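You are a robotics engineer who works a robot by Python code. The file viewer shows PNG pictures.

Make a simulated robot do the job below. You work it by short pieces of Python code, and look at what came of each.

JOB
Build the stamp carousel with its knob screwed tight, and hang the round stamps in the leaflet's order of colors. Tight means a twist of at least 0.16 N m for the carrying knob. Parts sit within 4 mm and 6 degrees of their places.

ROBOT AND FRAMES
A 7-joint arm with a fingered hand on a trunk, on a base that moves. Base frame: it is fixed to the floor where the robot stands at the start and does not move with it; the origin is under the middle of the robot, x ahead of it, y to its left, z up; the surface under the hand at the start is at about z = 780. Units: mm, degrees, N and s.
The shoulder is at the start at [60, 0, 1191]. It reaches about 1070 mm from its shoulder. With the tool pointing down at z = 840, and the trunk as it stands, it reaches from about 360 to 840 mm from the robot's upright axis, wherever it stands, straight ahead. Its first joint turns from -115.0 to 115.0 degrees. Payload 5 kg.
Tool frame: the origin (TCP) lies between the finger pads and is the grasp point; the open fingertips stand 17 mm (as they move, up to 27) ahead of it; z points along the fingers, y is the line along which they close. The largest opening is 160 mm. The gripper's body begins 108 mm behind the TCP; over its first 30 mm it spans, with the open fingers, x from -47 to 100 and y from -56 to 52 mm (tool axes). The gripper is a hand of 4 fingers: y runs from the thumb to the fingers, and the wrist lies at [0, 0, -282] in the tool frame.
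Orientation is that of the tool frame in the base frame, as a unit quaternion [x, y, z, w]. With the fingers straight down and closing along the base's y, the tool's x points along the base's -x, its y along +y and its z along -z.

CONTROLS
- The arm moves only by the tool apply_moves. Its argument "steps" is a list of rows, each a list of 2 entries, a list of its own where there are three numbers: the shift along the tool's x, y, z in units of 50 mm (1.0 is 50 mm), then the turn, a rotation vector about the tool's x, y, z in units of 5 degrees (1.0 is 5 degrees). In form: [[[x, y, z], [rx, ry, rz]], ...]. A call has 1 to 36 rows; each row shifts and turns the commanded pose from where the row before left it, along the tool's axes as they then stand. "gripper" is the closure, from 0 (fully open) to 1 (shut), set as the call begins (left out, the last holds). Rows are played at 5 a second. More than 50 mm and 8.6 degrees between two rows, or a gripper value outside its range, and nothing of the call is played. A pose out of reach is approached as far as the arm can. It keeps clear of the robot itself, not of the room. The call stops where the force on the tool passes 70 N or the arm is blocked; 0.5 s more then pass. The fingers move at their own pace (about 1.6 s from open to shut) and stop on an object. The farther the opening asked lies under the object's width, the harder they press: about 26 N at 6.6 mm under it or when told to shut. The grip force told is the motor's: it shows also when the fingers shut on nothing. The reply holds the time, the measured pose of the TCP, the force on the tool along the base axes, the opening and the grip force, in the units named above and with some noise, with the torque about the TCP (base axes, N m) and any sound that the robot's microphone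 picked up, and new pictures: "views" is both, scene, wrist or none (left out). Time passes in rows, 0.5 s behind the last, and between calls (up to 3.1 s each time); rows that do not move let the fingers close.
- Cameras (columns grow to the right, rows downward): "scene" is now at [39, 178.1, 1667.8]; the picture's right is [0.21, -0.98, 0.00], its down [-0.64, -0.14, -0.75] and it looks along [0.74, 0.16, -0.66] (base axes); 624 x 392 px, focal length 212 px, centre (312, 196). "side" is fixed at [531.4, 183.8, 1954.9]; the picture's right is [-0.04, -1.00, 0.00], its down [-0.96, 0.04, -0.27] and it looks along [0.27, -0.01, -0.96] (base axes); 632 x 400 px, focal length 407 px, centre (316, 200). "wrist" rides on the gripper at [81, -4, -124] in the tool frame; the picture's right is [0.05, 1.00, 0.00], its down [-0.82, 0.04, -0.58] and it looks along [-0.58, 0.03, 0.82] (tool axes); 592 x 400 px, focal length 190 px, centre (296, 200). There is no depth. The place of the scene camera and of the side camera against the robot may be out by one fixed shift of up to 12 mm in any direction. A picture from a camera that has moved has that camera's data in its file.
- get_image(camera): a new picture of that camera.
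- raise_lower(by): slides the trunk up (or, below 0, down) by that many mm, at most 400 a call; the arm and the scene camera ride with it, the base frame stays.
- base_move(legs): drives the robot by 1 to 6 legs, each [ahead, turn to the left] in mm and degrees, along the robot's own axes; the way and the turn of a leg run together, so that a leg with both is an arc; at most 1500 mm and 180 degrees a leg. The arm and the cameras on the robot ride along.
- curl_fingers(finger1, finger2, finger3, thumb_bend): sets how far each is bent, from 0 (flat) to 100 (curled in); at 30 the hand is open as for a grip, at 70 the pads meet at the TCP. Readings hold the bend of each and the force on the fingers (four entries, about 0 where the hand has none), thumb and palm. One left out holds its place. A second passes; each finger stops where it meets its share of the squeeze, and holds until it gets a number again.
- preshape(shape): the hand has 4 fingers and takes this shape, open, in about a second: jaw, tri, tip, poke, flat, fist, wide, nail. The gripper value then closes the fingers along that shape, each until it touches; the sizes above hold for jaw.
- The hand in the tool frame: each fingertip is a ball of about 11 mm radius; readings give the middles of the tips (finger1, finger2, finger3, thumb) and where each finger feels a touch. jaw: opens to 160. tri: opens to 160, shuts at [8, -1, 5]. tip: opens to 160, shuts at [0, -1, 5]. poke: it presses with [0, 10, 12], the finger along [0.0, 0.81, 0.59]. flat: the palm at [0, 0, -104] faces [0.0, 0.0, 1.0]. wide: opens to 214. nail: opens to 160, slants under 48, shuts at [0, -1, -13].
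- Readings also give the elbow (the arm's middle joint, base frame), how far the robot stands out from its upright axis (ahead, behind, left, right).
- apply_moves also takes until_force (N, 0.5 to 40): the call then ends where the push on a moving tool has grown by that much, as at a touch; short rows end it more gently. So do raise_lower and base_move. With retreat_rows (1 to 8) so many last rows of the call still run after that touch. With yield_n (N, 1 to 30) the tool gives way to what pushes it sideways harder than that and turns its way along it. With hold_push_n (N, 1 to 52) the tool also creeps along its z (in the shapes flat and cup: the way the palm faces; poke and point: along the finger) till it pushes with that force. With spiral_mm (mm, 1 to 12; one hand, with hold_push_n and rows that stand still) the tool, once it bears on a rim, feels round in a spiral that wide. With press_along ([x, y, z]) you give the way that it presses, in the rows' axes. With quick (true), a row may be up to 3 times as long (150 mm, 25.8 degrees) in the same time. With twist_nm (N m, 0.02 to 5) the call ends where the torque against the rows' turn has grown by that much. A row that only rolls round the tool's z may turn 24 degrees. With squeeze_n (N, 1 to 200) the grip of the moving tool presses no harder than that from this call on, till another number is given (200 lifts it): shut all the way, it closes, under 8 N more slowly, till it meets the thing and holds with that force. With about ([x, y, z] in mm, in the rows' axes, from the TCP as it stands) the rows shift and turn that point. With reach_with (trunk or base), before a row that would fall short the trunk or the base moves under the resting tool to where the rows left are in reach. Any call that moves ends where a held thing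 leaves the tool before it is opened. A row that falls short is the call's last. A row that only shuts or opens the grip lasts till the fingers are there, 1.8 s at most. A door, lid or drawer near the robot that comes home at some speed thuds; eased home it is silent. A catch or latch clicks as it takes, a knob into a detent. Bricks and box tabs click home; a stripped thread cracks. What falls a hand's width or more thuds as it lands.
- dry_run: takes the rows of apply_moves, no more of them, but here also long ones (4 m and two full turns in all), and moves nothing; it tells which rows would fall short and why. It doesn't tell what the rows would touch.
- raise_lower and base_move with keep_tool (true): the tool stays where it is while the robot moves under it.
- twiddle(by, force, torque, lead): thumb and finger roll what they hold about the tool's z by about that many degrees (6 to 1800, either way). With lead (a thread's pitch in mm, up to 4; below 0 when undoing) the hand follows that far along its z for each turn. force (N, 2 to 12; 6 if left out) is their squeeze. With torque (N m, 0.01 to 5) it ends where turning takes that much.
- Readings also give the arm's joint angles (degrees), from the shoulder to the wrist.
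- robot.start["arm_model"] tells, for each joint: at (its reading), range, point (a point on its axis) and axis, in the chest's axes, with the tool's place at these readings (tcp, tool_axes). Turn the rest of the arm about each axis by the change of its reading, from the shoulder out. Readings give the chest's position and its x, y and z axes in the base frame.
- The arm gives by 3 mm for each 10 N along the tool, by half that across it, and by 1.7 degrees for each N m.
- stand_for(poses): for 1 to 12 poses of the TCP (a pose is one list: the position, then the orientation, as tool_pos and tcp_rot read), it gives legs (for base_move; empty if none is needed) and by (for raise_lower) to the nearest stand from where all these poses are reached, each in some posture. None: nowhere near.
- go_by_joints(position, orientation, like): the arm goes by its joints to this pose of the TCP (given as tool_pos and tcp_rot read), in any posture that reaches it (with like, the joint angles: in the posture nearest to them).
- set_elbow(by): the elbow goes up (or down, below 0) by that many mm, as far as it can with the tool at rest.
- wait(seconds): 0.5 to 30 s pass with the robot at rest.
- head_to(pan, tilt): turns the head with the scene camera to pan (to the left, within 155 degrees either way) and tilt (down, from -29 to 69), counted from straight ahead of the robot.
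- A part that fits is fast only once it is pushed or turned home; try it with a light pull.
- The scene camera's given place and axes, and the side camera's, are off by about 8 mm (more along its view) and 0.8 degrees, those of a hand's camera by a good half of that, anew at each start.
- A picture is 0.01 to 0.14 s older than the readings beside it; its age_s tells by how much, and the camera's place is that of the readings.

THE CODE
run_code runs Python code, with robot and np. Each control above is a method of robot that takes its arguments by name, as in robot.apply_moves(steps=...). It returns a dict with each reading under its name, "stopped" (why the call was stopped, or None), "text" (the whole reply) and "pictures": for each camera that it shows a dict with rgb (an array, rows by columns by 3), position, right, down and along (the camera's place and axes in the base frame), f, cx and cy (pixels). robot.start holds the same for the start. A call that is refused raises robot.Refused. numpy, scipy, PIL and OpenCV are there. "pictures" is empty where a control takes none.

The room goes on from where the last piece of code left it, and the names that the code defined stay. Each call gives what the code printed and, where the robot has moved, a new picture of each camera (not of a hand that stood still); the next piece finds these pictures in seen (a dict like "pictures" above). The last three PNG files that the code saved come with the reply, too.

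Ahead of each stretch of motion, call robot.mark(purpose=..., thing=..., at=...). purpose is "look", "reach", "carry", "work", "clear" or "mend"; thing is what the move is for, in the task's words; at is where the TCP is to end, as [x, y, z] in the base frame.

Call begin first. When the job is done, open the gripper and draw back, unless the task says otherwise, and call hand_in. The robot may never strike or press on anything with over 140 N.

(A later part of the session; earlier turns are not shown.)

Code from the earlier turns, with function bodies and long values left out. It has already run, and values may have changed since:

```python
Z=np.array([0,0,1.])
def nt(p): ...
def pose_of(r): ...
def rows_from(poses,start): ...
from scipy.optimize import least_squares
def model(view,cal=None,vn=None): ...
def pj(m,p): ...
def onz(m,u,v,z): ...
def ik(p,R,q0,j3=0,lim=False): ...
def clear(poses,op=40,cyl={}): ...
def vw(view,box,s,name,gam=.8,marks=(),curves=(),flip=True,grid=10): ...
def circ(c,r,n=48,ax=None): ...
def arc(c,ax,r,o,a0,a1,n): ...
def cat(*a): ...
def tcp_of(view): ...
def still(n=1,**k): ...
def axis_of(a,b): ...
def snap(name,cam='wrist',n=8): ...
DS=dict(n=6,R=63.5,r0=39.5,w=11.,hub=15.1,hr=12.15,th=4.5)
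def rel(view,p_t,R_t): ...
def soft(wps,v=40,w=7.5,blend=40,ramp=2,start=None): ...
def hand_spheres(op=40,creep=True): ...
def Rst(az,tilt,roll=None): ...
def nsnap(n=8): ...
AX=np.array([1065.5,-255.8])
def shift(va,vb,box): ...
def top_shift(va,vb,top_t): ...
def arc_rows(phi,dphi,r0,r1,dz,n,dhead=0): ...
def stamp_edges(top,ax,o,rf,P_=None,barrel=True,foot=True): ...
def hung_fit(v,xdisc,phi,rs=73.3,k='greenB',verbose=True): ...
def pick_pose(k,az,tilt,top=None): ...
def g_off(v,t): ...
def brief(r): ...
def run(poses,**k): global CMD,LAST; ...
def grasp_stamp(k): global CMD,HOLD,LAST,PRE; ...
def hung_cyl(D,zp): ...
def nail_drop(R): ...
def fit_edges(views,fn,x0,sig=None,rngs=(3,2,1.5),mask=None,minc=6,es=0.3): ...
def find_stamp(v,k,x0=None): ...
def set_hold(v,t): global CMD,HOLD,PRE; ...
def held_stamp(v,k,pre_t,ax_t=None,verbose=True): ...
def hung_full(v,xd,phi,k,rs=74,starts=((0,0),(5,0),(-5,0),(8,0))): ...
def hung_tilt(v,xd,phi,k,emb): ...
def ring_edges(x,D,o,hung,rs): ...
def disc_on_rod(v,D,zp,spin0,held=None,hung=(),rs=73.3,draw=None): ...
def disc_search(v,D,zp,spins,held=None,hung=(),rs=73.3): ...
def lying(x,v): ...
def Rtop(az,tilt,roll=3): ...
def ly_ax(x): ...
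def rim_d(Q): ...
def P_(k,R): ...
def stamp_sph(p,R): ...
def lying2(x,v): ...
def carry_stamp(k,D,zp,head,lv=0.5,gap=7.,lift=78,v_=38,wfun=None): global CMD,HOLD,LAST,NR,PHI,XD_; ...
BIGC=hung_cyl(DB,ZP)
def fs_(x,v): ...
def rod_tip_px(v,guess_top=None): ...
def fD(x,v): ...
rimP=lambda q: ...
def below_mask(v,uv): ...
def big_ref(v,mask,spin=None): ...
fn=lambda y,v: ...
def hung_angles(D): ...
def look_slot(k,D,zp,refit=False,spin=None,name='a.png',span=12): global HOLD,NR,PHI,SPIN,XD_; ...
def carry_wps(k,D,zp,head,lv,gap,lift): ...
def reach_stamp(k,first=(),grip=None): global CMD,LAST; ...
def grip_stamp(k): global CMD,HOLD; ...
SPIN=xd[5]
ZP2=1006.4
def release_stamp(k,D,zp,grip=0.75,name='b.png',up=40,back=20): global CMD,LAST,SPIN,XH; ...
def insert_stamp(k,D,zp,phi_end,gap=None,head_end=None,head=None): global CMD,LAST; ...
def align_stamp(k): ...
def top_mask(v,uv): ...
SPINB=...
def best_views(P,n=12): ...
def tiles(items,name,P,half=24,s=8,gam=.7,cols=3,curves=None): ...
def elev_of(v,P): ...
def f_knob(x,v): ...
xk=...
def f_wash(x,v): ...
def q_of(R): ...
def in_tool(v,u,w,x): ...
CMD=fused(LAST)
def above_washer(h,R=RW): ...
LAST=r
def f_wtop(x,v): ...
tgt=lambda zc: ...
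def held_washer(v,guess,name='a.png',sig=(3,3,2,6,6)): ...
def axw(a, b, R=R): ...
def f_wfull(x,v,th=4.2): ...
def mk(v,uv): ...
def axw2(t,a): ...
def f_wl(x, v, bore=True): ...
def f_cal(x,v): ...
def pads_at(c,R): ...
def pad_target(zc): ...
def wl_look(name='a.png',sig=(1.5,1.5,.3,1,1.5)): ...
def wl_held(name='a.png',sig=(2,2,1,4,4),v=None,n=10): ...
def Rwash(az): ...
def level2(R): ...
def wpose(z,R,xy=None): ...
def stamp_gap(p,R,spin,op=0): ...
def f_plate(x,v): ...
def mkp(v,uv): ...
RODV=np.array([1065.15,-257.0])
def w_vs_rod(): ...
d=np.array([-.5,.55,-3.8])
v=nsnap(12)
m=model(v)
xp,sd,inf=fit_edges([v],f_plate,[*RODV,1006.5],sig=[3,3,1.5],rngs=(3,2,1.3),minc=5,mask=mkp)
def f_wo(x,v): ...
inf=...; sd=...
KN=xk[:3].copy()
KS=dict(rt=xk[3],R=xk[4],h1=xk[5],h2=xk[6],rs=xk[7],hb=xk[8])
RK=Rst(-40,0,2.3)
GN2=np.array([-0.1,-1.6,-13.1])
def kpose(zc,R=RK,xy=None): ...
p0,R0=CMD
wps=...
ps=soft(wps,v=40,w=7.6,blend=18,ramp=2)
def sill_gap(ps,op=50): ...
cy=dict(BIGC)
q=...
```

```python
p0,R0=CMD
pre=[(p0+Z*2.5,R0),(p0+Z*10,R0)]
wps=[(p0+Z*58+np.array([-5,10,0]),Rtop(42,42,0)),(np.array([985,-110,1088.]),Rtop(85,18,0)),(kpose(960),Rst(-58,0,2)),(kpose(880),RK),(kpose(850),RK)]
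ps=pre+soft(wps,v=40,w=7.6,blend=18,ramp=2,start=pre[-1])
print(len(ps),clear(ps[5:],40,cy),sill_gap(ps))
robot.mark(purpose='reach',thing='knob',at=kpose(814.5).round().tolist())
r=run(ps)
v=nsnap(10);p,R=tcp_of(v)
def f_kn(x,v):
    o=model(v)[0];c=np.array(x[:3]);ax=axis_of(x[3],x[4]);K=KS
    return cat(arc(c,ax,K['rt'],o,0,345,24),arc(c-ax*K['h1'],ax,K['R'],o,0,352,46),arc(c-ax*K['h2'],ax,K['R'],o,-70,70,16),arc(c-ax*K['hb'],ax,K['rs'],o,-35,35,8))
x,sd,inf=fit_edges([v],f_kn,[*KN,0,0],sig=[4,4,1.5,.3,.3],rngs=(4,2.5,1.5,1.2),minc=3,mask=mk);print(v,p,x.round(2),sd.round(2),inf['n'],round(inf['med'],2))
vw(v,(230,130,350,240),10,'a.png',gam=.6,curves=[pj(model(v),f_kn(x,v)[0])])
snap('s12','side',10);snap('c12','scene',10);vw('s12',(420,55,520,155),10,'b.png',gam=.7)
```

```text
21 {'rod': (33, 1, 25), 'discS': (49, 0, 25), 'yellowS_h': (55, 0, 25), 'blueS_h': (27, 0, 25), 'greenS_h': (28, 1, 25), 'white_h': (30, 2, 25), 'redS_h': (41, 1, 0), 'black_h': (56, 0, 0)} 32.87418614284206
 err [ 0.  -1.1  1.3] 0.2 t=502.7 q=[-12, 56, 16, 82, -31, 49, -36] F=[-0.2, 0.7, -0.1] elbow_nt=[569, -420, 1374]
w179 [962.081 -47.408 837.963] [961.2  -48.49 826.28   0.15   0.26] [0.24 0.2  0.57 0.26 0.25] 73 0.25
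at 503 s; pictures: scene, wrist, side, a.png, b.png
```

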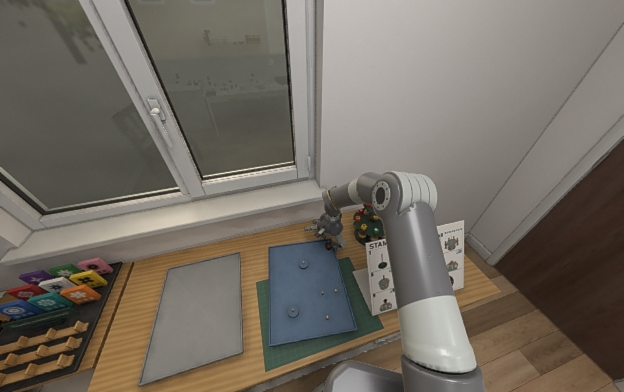

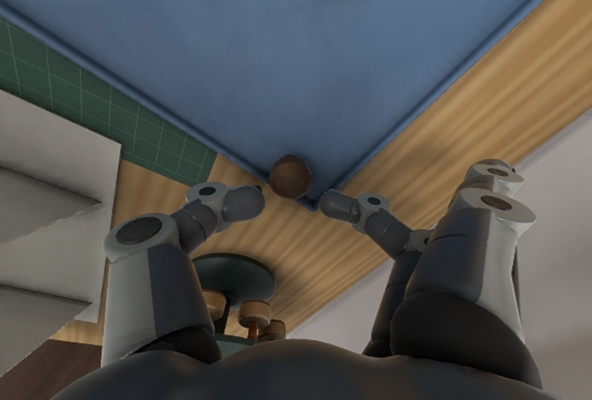

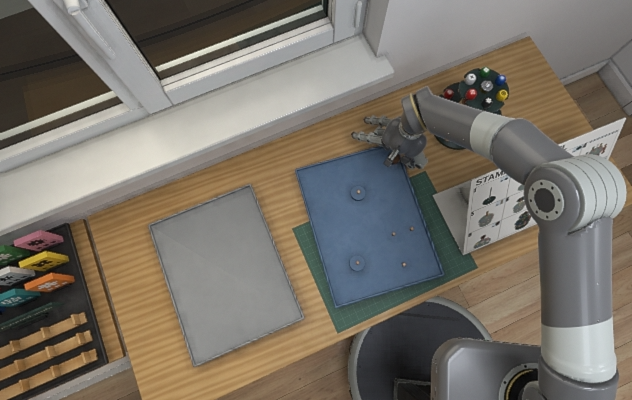

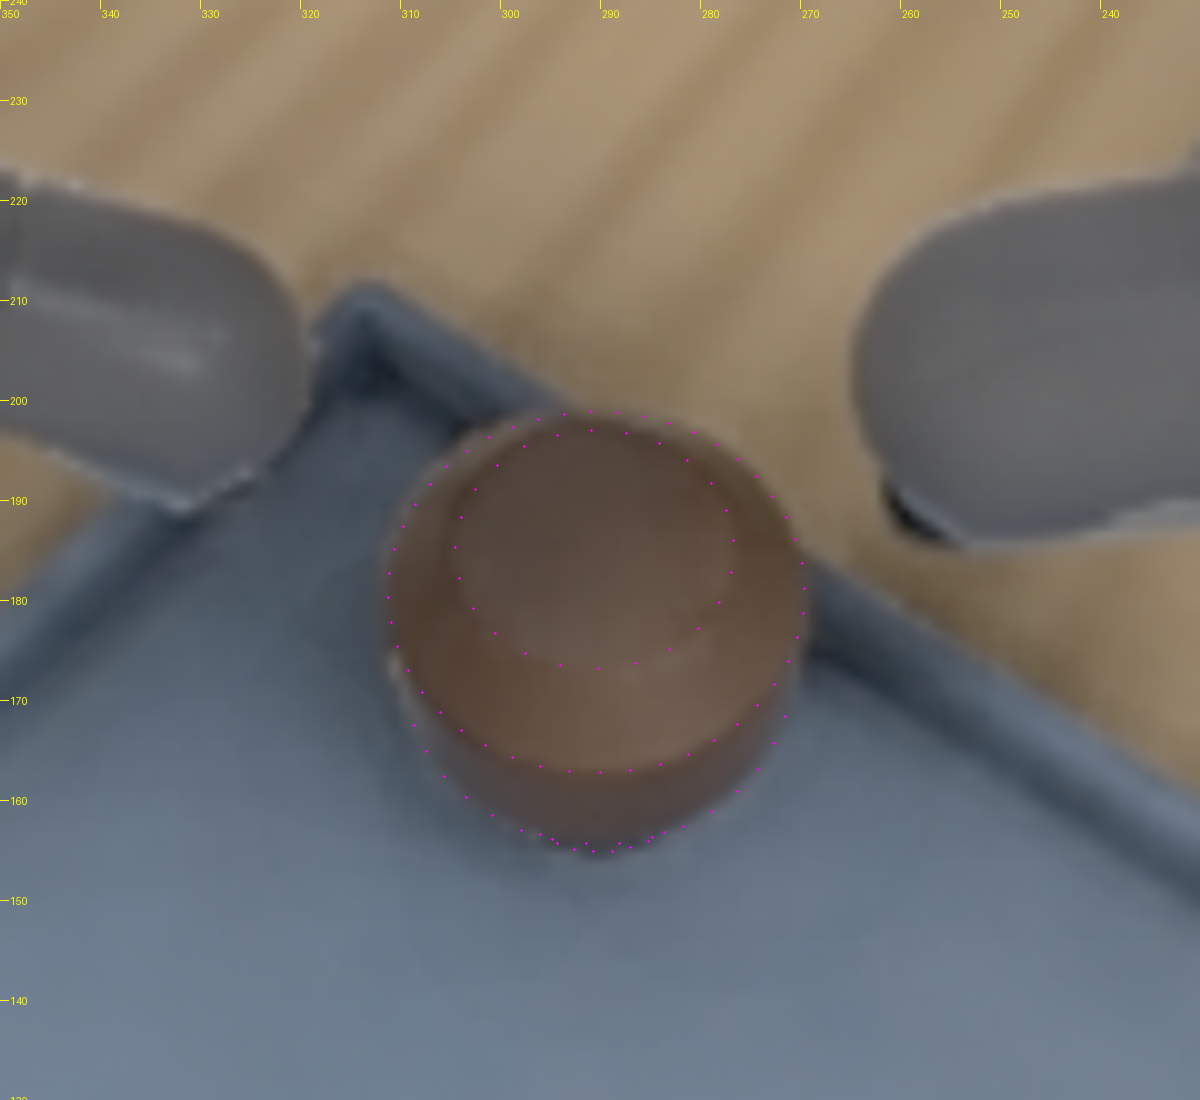

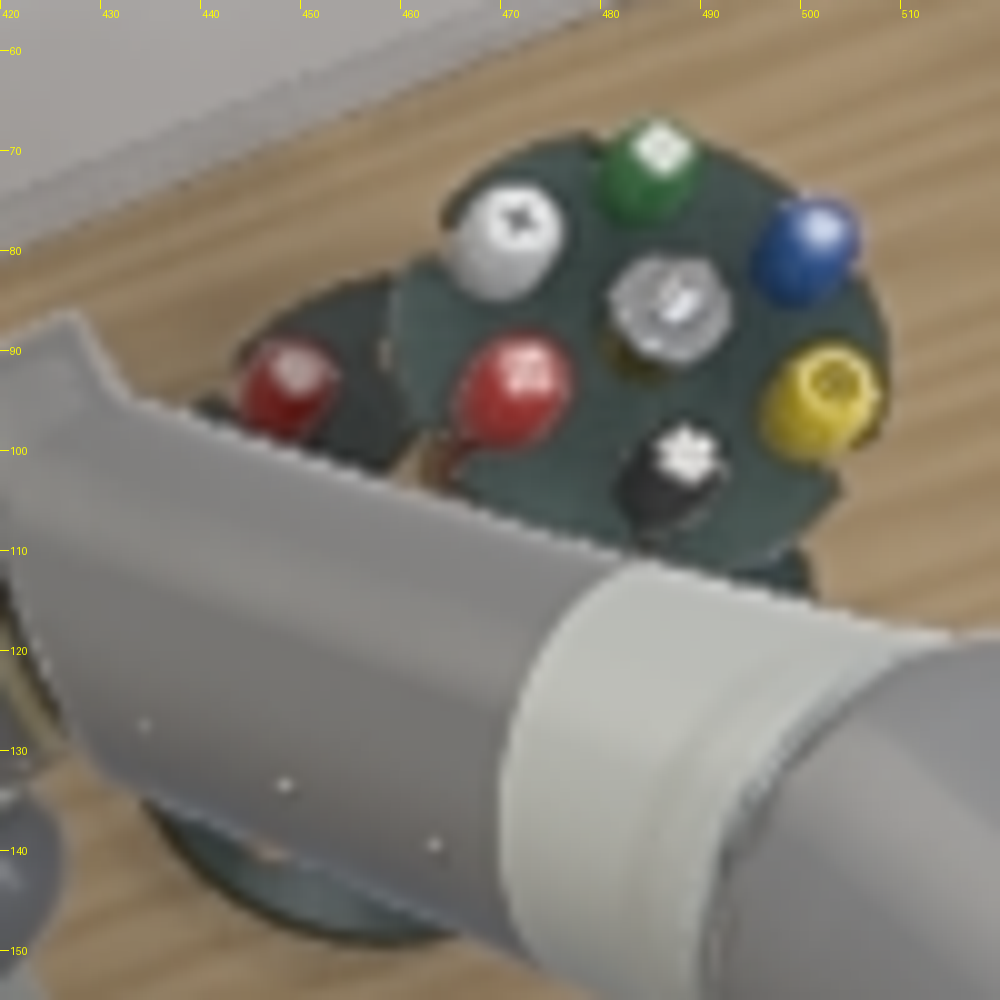

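```python
KN=np.array([x[0],x[1],826.5]);RK=Rst(-40,0,0.5);GN2=np.array([-0.1,-1.2,-13.1])
pa,Ra=rel(v,kpose(813.6,RK),RK);p0,R0=CMD
ps=[(p0+(pa-p0)*np.array([fx,fx,fz]),Ra) for fx,fz in((.5,.08),(1,.3),(1,.62),(1,.88),(1,1))]
r=run(ps,gripper=0.705)
def knob_look(guess,name='a.png',sig=(2,2,1.5,.3,.3)):
    v=nsnap(12);p,R=tcp_of(v)
    x,sd,inf=fit_edges([v],f_kn,guess,sig=sig,rngs=(3,2,1.4,1.1),minc=3,mask=mk);ax=axis_of(x[3],x[4])
    print(v,p.round(1),x.round(2),sd.round(2),inf['n'],round(inf['med'],2),'top in tool',(R.T@(x[:3]-p)).round(2),'axis in tool (deg)',np.degrees((R.T@ax)[:2]).round(1))
    print('  ',LAST['gripper_width'],LAST['fingertips'],LAST['finger forces'],LAST.get('touch'))
    vw(v,(240,155,340,250),12,name,gam=.55,curves=[pj(model(v),f_kn(x,v)[0])]);return x,v
x,v=knob_look([*KN,0,0])
```

```text
err [-0.3  0.9  1. ] 0.2 t=504.2 q=[-14, 60, 15, 80, -31, 49, -36] F=[0.7, -0.4, 0.4] elbow_nt=[587, -418, 1347]
w180 [962.  -46.5 800.9] [960.58 -48.01 827.79   0.37   0.23] [0.2  0.18 0.34 0.25 0.24] 73 0.31 top in tool [  0.14  -1.78 -26.92] axis in tool (deg) [-0.4  0.5]
   47.0 [[30.6, 124.4, -14.3], [-0.5, 34.0, -10.4], [-30.1, 124.0, -14.8], [0.0, -35.8, -14.0]] [0.0, 0.1, 0.1, 0.1, 0.0, 0.0] None
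at 504 s; pictures: scene, wrist, side, a.png
```

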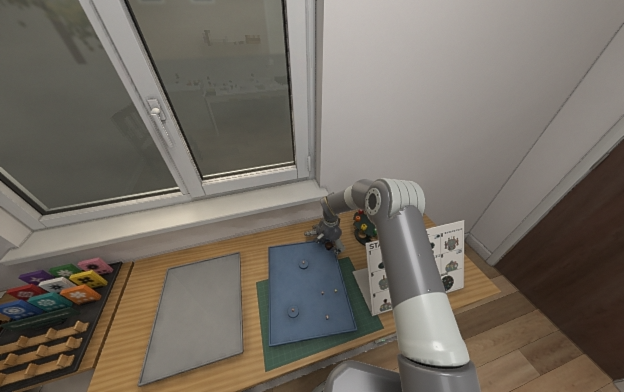

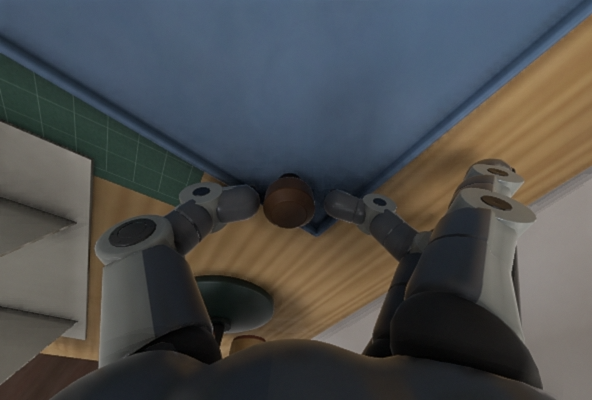

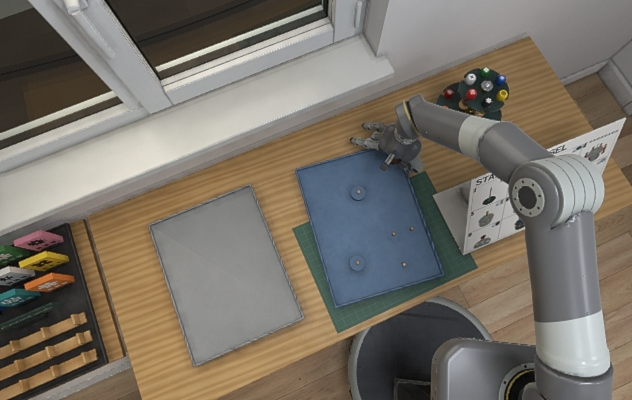

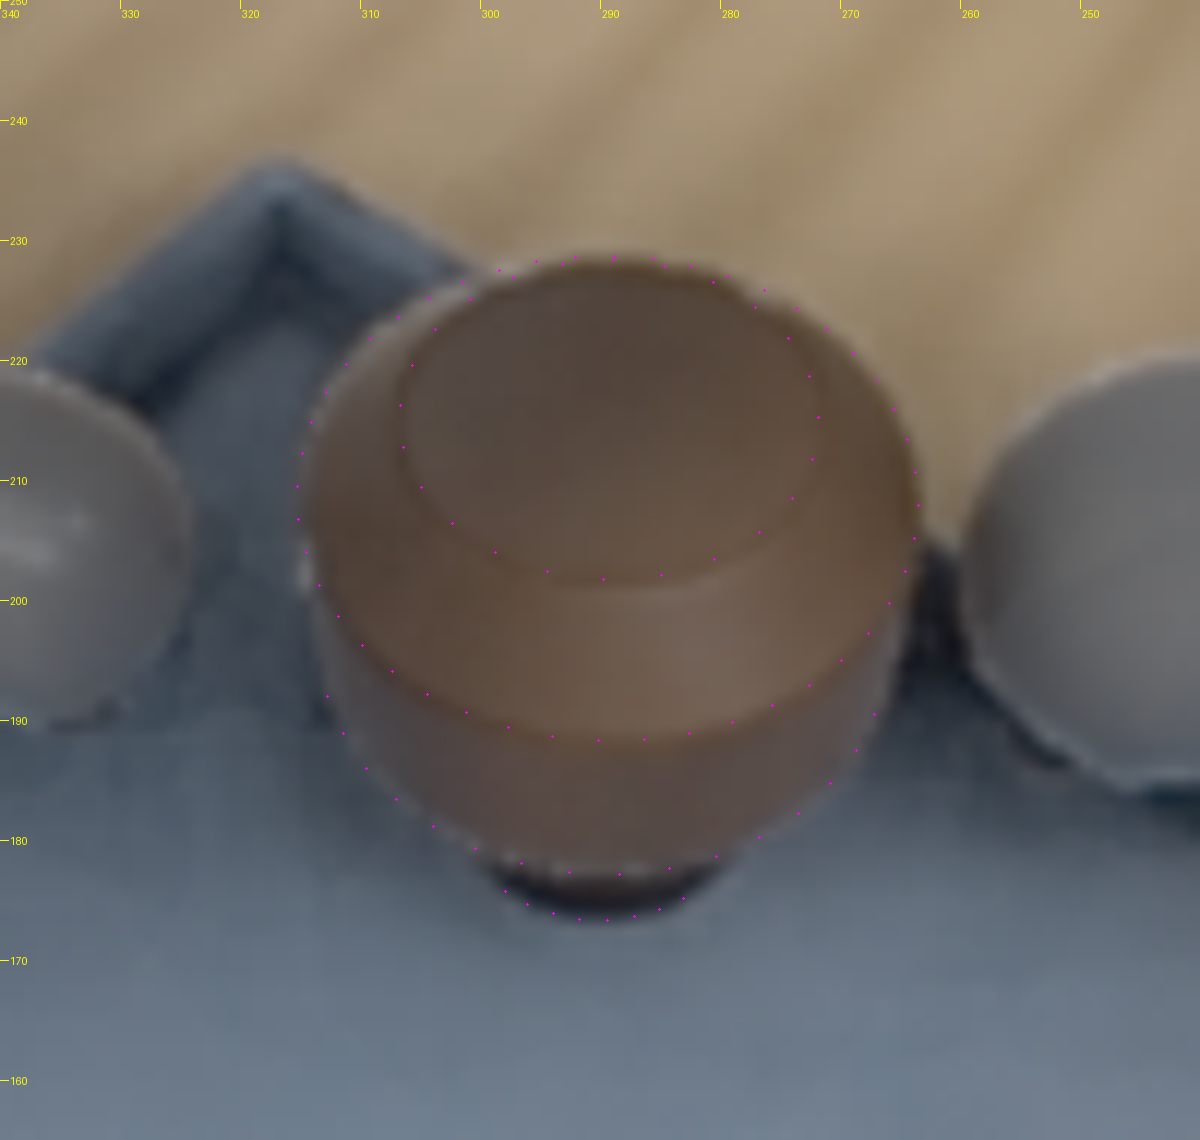

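```python
p0,R0=CMD
r=run([(p0+R0@np.array([0.2,-1.5,0.3]),R0)])
r=still(4,gripper=0.87,squeeze_n=12)
xk2,v=knob_look(x,sig=(2,2,1.5,3,3))
p,R=tcp_of(v);print([(p+R@np.array(t)).round(1) for t in LAST['fingertips']])
```

```text
err [-0.8  0.5  0.8] 0.2 t=504.8 q=[-14, 60, 15, 80, -31, 48, -35] F=[0.0, -0.6, -0.2] elbow_nt=[584, -413, 1348]
 err [-0.6  1.   0.1] 0.2 t=506.7 q=[-14, 60, 15, 80, -31, 48, -35] F=[1.1, 1.7, 0.7] elbow_nt=[583, -415, 1346]
w181 [961.2 -47.3 799.6] [960.35 -48.02 828.29   1.3    0.27] [0.21 0.19 0.35 0.46 0.41] 66 0.23 top in tool [  0.2   -0.75 -28.66] axis in tool (deg) [-1.  -0.1]
   29.8 [[30.3, 99.8, 2.0], [-0.7, 23.3, -11.8], [-29.8, 96.8, 3.4], [0.2, -29.1, -15.0]] [1.8, 10.6, 0.0, 0.1, 10.6, 0.0] [[34.3, 92.9, 6.0], [-0.3, 16.8, -12.3], None, [-0.2, -18.5, -13.9]]
[array([1002.5,   48.5,  798.9]), array([976.7, -30.1, 811.7]), array([1046.5,    7.4,  797.4]), array([942.1, -69.5, 814.3])]
at 507 s; pictures: scene, wrist, side, a.png
```

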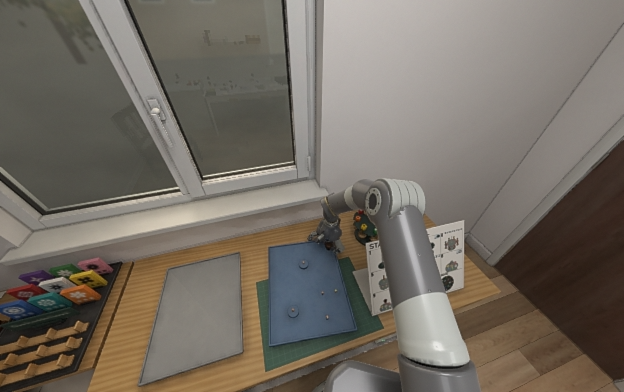

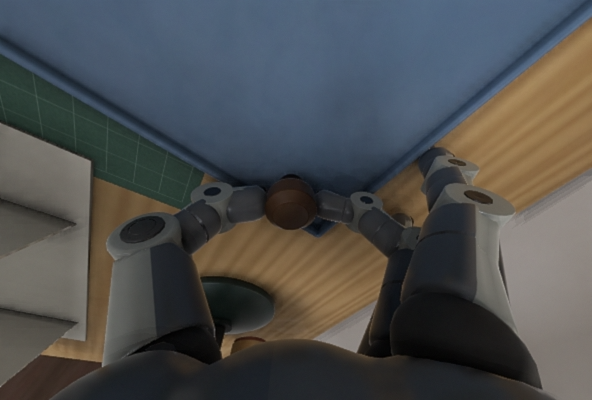

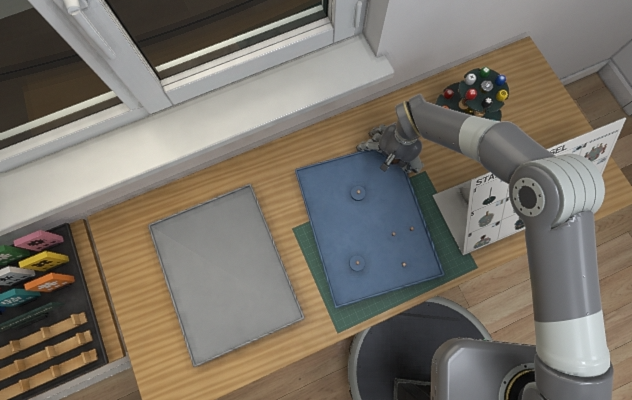

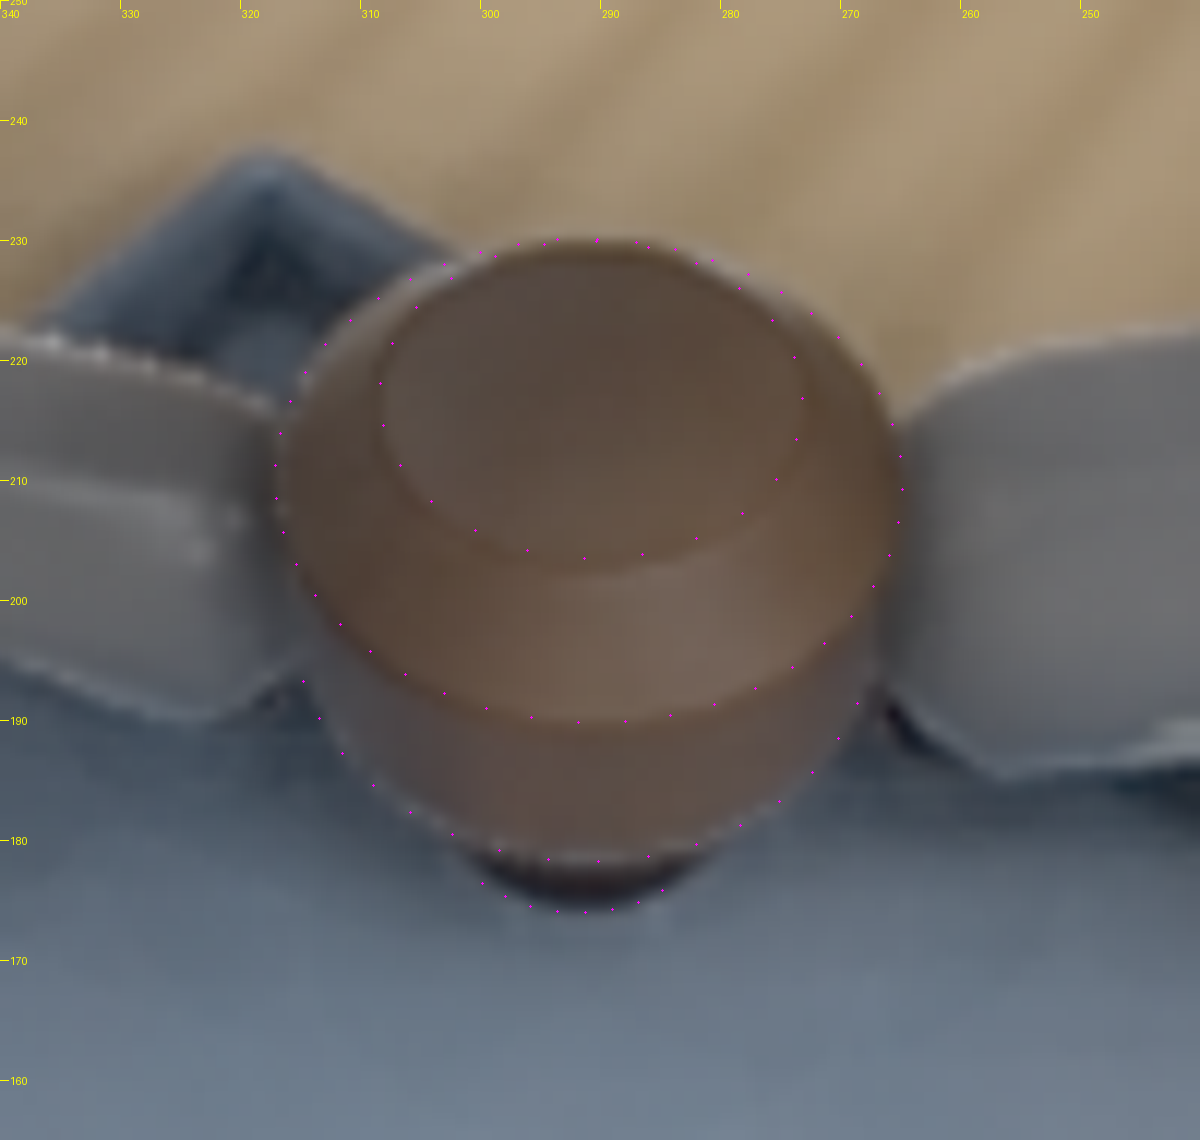

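```python
p,R=tcp_of(v);KT=R.T@(xk2[:3]-p);KREF=v
RR=Rst(48,0,0);ROD=np.array([1065.3,-256.8])
def rpose(z,R): return np.array([*ROD,z])-R@np.array([-.2,-.6,0])
p0,R0=CMD
pre=[(p0+Z*3,R0),(p0+Z*12,R0),(p0+Z*30,R0)]
wps=[(p0+Z*70,R0),(np.array([970,-70,1085.]),Rst(15,0,0)),(np.array([1045,-215,1108.]),RR),(rpose(1098,RR),RR),(rpose(1074,RR),RR)]
ps=pre+soft(wps,v=38,w=7,blend=30,ramp=2,start=pre[-1])
print(len(ps),clear(ps,30,cy),sill_gap(ps,30))
d=robot.dry_run(steps=rows_from(ps,CMD))['text'];print(d)
q=LAST['joint angles']
for i,(p,R) in enumerate(ps):
    q,e,pts=ik(p,R,q,15)
    if i%3==0 or i==len(ps)-1:print(p.round(),q.round(),round(e,2))
assert 'every row' in d
robot.mark(purpose='carry',thing='knob onto the rod',at=rpose(1052,RR).round().tolist())
r=run(ps);print(LAST.get("joints allow a turn about the tool's z of"),LAST['torque'])
p,R=pose_of(LAST)
xk3,v=knob_look([*(p+R@KT),0,0],sig=(2,2,1.5,3,3))
print(shift(KREF,v,(270,180,312,226)))
vw(v,(200,90,380,260),7,'b.png',gam=.7)
```

```text
21 {'rod': (23, 20, 6), 'sleeve': (56, 20, 6), 'discS': (48, 20, 6), 'yellowS_h': (39, 20, 6), 'blueS_h': (25, 20, 6), 'greenS_h': (28, 20, 6), 'white_h': (42, 20, 0), 'redS_h': (28, 20, 0), 'black_h': (30, 20, 0)} 50.17676038750904
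every row is in reach
fingertips at the last pose, as now bent (base frame): [[970.0, -212.0, 1072.0], [1046.0, -241.0, 1086.0], [1012.0, -170.0, 1071.0], [1086.0, -277.0, 1088.0]]
[961. -48. 802.] [-14.  60.  15.  80. -32.  49. -35.] 0.0
[961. -48. 838.] [-14.  56.  15.  81. -31.  51. -37.] 0.0
[963. -53. 921.] [-13.  49.  15.  82. -30.  60. -55.] 0.0
[ 967.  -61. 1000.] [-12.  43.  15.  79. -31.  70. -81.] 0.0
[ 972.  -73. 1077.] [ -12.   38.   15.   74.  -33.   81. -107.] 0.0
[1013. -153. 1098.] [  -5.   42.   15.   65.  -36.   88. -138.] 0.0
[1060. -246. 1096.] [   1.   51.   15.   49.  -41.   97. -165.] 0.0
[1065. -257. 1074.] [   1.   53.   15.   49.  -41.   95. -164.] 0.0
 err [-0.4 -0.1  1. ] 0.3 t=511.4 q=[6, 54, 27, 49, -51, 96, -161] F=[-0.9, 0.1, -0.5] elbow_nt=[518, -512, 1387]
[360.0, -10.0] [0.03, 0.0, 0.04]
w182 [1063.9 -257.9 1075.6] [1065.2  -257.71 1102.97   -1.25    0.17] [0.2  0.2  0.33 0.36 0.41] 68 0.16 top in tool [ -1.09  -0.78 -27.32] axis in tool (deg) [-1.3  0.8]
   29.8 [[31.2, 94.7, 4.2], [-0.7, 23.3, -11.8], [-30.1, 93.5, 5.2], [0.2, -29.1, -15.0]] [0.1, 10.4, 0.0, 0.0, 10.5, 0.0] [None, [0.1, 17.1, -11.8], None, [0.5, -18.9, -13.4]]
(array([0.61, 0.79], dtype=float32), 0.44)
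at 511 s; pictures: scene, wrist, side, a.png, b.png
```

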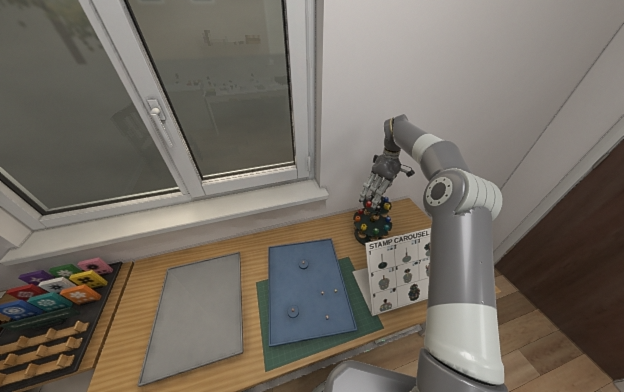

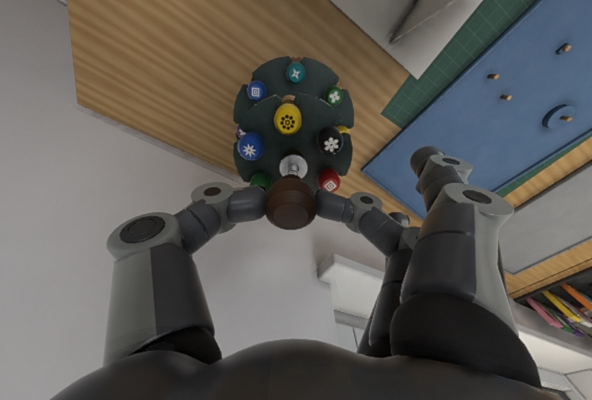

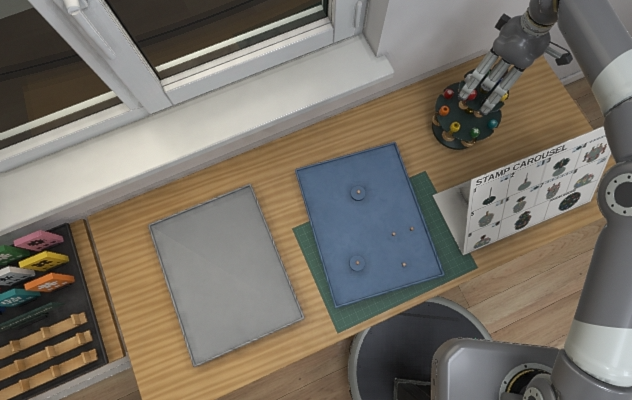

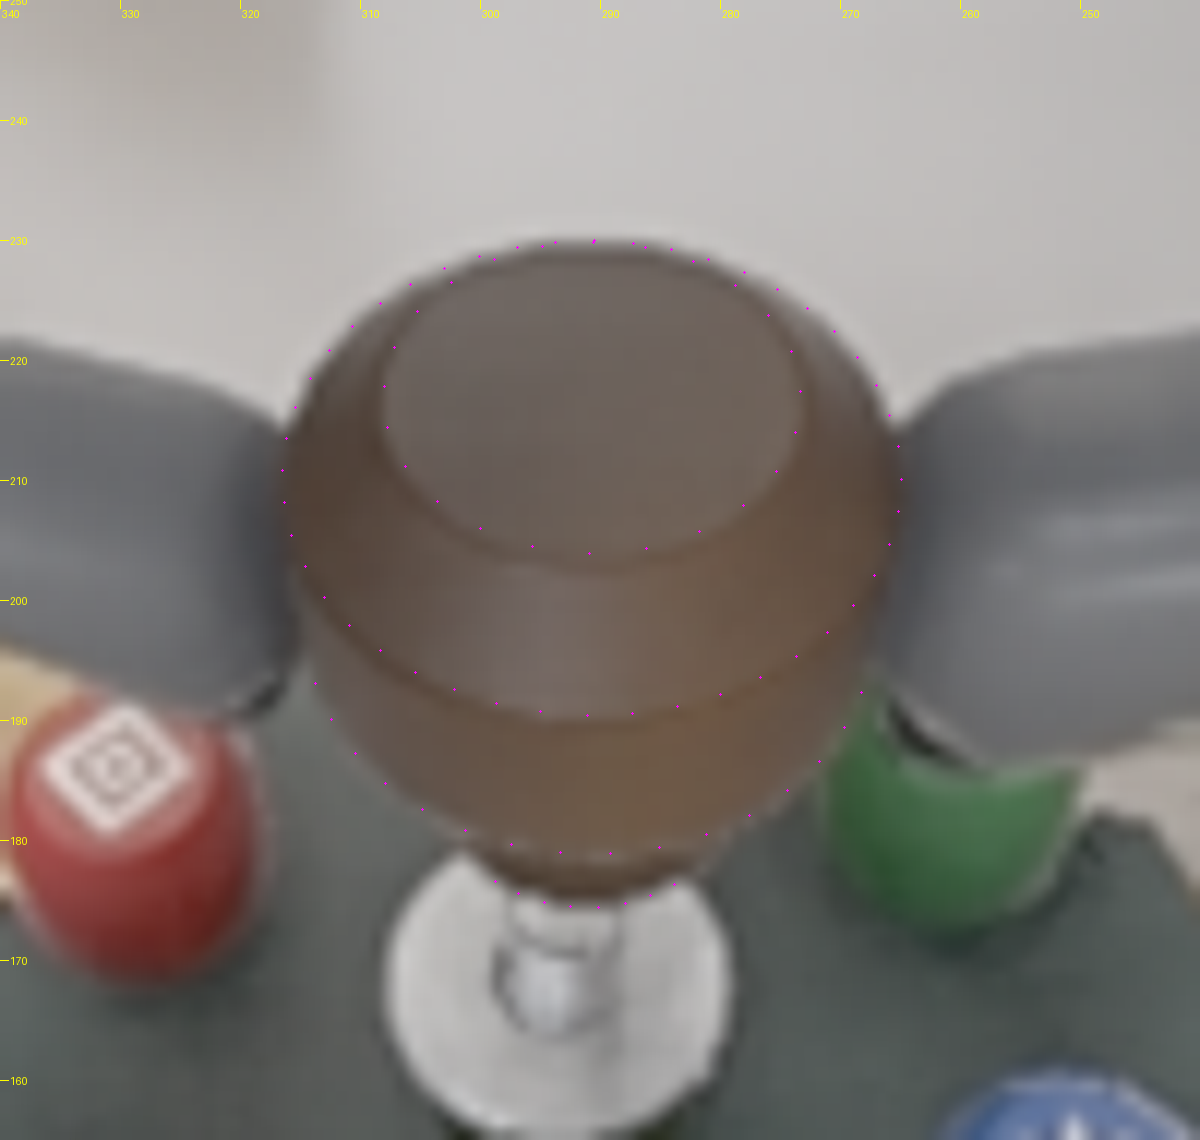

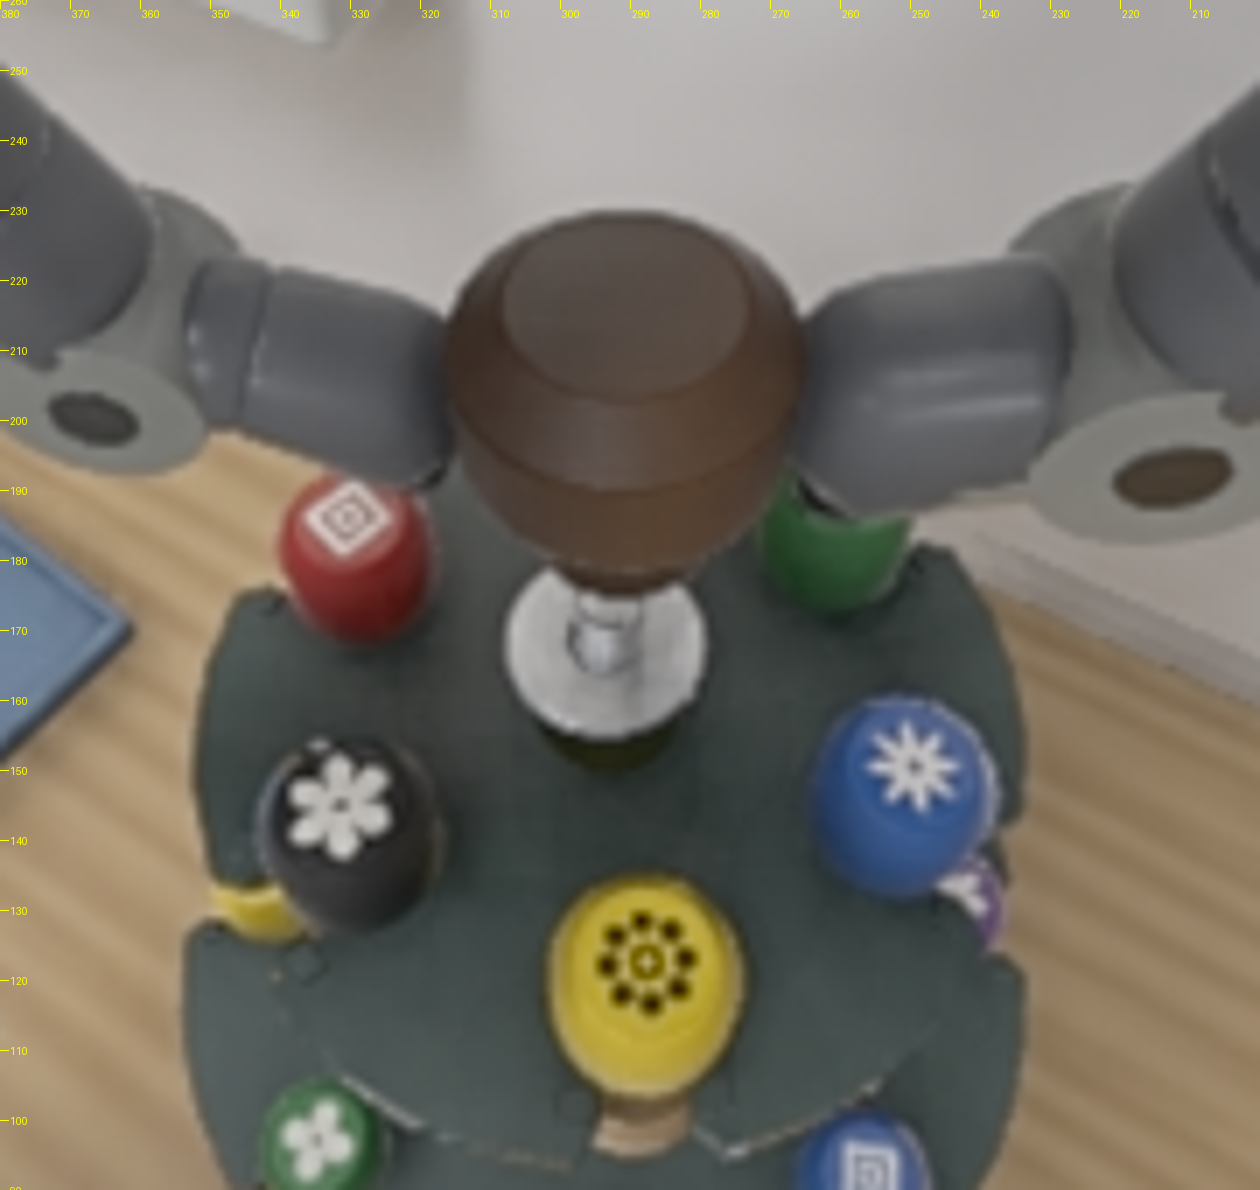

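```python
m=model(v);p,R=tcp_of(v)
xw_,sd,inf=fit_edges([v],lambda x,v:arc(np.array(x),Z,14.05,m[0],-135,135,50),[*ROD,1026.3],sig=[3,3,.5],rngs=(3,2,1.3),minc=6);print('washer',xw_.round(2),sd.round(2),inf['n'],inf['med'])
S_={k:onz(m,*uv,1030) for k,uv in dict(redS=(330.3,186.3),black=(331.5,145),yellowS=(287.6,122.6),blueS=(249.5,150.5)).items()}
def fit_ring(S_):
    P=np.array(list(S_.values()))[:,:2];s=least_squares(lambda y:np.linalg.norm(P-y[:2],axis=1)-y[2],[*ROD,43]);return s.x
cc=fit_ring(S_);print('ring',cc)
for k,s in S_.items():d=s[:2]-xw_[:2];print(k,np.linalg.norm(d).round(1),np.degrees(np.arctan2(d[1],d[0])).round(1)%360)
xd,inf=disc_on_rod(v,DS,ZP2,SPIN,None,hung_angles(DS),43)
yb,_=big_ref(v,top_mask,SPINB)
ax=axis_of(xk3[3],xk3[4]);bot=xk3[:3]-ax*KS['hb'];print('bottom',bot,'tool',R.T@(bot-p))
print('stem edge on plane',[R.T@(onz(m,291.2,174.4,p[2]-zt)-p) for zt in(12,13,14)])
print('rod tip near edge',onz(m,293,170.6,1039.3),'tool',R.T@(onz(m,293,170.6,1039.3)-p),'washer tool',R.T@(xw_-p))
```

```text
washer [1065.56 -255.44 1026.41] [0.16 0.18 0.45] 50 0.10889140991141624
ring [1066.291 -256.6     43.575]
redS 42.3 114.5
black 42.5 176.6
yellowS 44.4 236.8
blueS 44.8 294.6
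w182 disc [1065.4 -256.5 1006.7   -0.6   -0.4 -247.2] sd [0.1 0.1 0.3 0.5 0.4 0.2] 71 0.3 0.9
big ref [1065.7 -256.4  893.8   -0.1    0.  -308.4] [0.2 0.2 0.5 0.3 0.3 0.4] 40 0.11 1.0
bottom [1065.086 -258.573 1063.492] tool [-0.224 -1.331 12.148]
stem edge on plane [array([10.1  , -1.638, 11.96 ]), array([ 9.57 , -1.64 , 12.962]), array([ 9.041, -1.643, 13.964])]
rod tip near edge [1063.275 -258.783 1039.3  ] tool [ 1.236 -0.165 36.337] washer tool [-2.722  0.359 49.244]
at 511 s; pictures: none, as the robot has not moved
```

```python
KBT=np.array([-0.6,-1.5,12.6]);RODV=np.array([1065.7,-256.1]);VPREV=v
b=p+R@KBT;d=np.array([*(RODV-b[:2]),1042.8-b[2]]);print(b,d)
p0,R0=CMD
r=run([(p0+d*np.array([fx,fx,fz]),R0) for fx,fz in((.5,.2),(1,.55),(1,.85),(1,1))])
def axis_now(v):
    m=model(v)
    xw_,sd,inf=fit_edges([v],lambda x,v:arc(np.array(x),Z,14.05,m[0],-70,70,30),[1065.56,-255.44,1026.41],sig=[3,3,.3],rngs=(3,2,1.3),minc=6);print('washer',xw_.round(2),sd.round(2),inf['n'],round(inf['med'],2))
    xd,inf=disc_on_rod(v,DS,ZP2,SPIN,None,hung_angles(DS),43)
    yb,_=big_ref(v,top_mask,SPINB)
    return xw_,xd,yb
p,R=pose_of(LAST)
xk3,v=knob_look([*(p+R@KT),0,0],sig=(2,2,1.5,3,3));p,R=tcp_of(v)
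xw_,xd,yb=axis_now(v);print('stem foot',p+R@KBT,LAST['torque'])
vw(v,(200,90,380,260),7,'b.png',gam=.7)
```

```text
[1065.464 -258.406 1063.042] [  0.236   2.306 -20.242]
 err [0.6 0.6 2.3] 0.3 t=512.4 q=[7, 55, 27, 51, -50, 93, -159] F=[0.2, 0.7, -0.5] elbow_nt=[523, -513, 1383]
w183 [1065.3 -255.2 1056.1] [1066.48 -255.13 1083.57   -1.29    0.15] [0.2  0.21 0.34 0.36 0.42] 64 0.15 top in tool [ -0.92  -0.79 -27.5 ] axis in tool (deg) [-1.3  0.8]
   29.8 [[31.2, 94.7, 4.2], [-0.7, 23.3, -11.8], [-30.1, 93.5, 5.2], [0.2, -29.1, -15.0]] [0.0, 10.5, 0.0, 0.0, 10.6, 0.0] [None, [0.2, 17.2, -11.3], None, [0.0, -19.1, -14.2]]
washer [1065.35 -255.31 1026.41] [0.15 0.16 0.3 ] 30 0.11
w183 disc [1065.1 -256.5 1007.    -0.6   -0.3 -247.3] sd [0.1 0.1 0.3 0.5 0.4 0.2] 63 0.24 0.94
big ref [1065.3 -256.4  893.9   -0.1    0.1 -308.6] [0.2 0.2 0.4 0.3 0.3 0.4] 39 0.17 1.0
stem foot [1066.883 -255.723 1043.465] [-0.03, 0.02, 0.02]
at 512 s; pictures: scene, wrist, side, a.png, b.png
```

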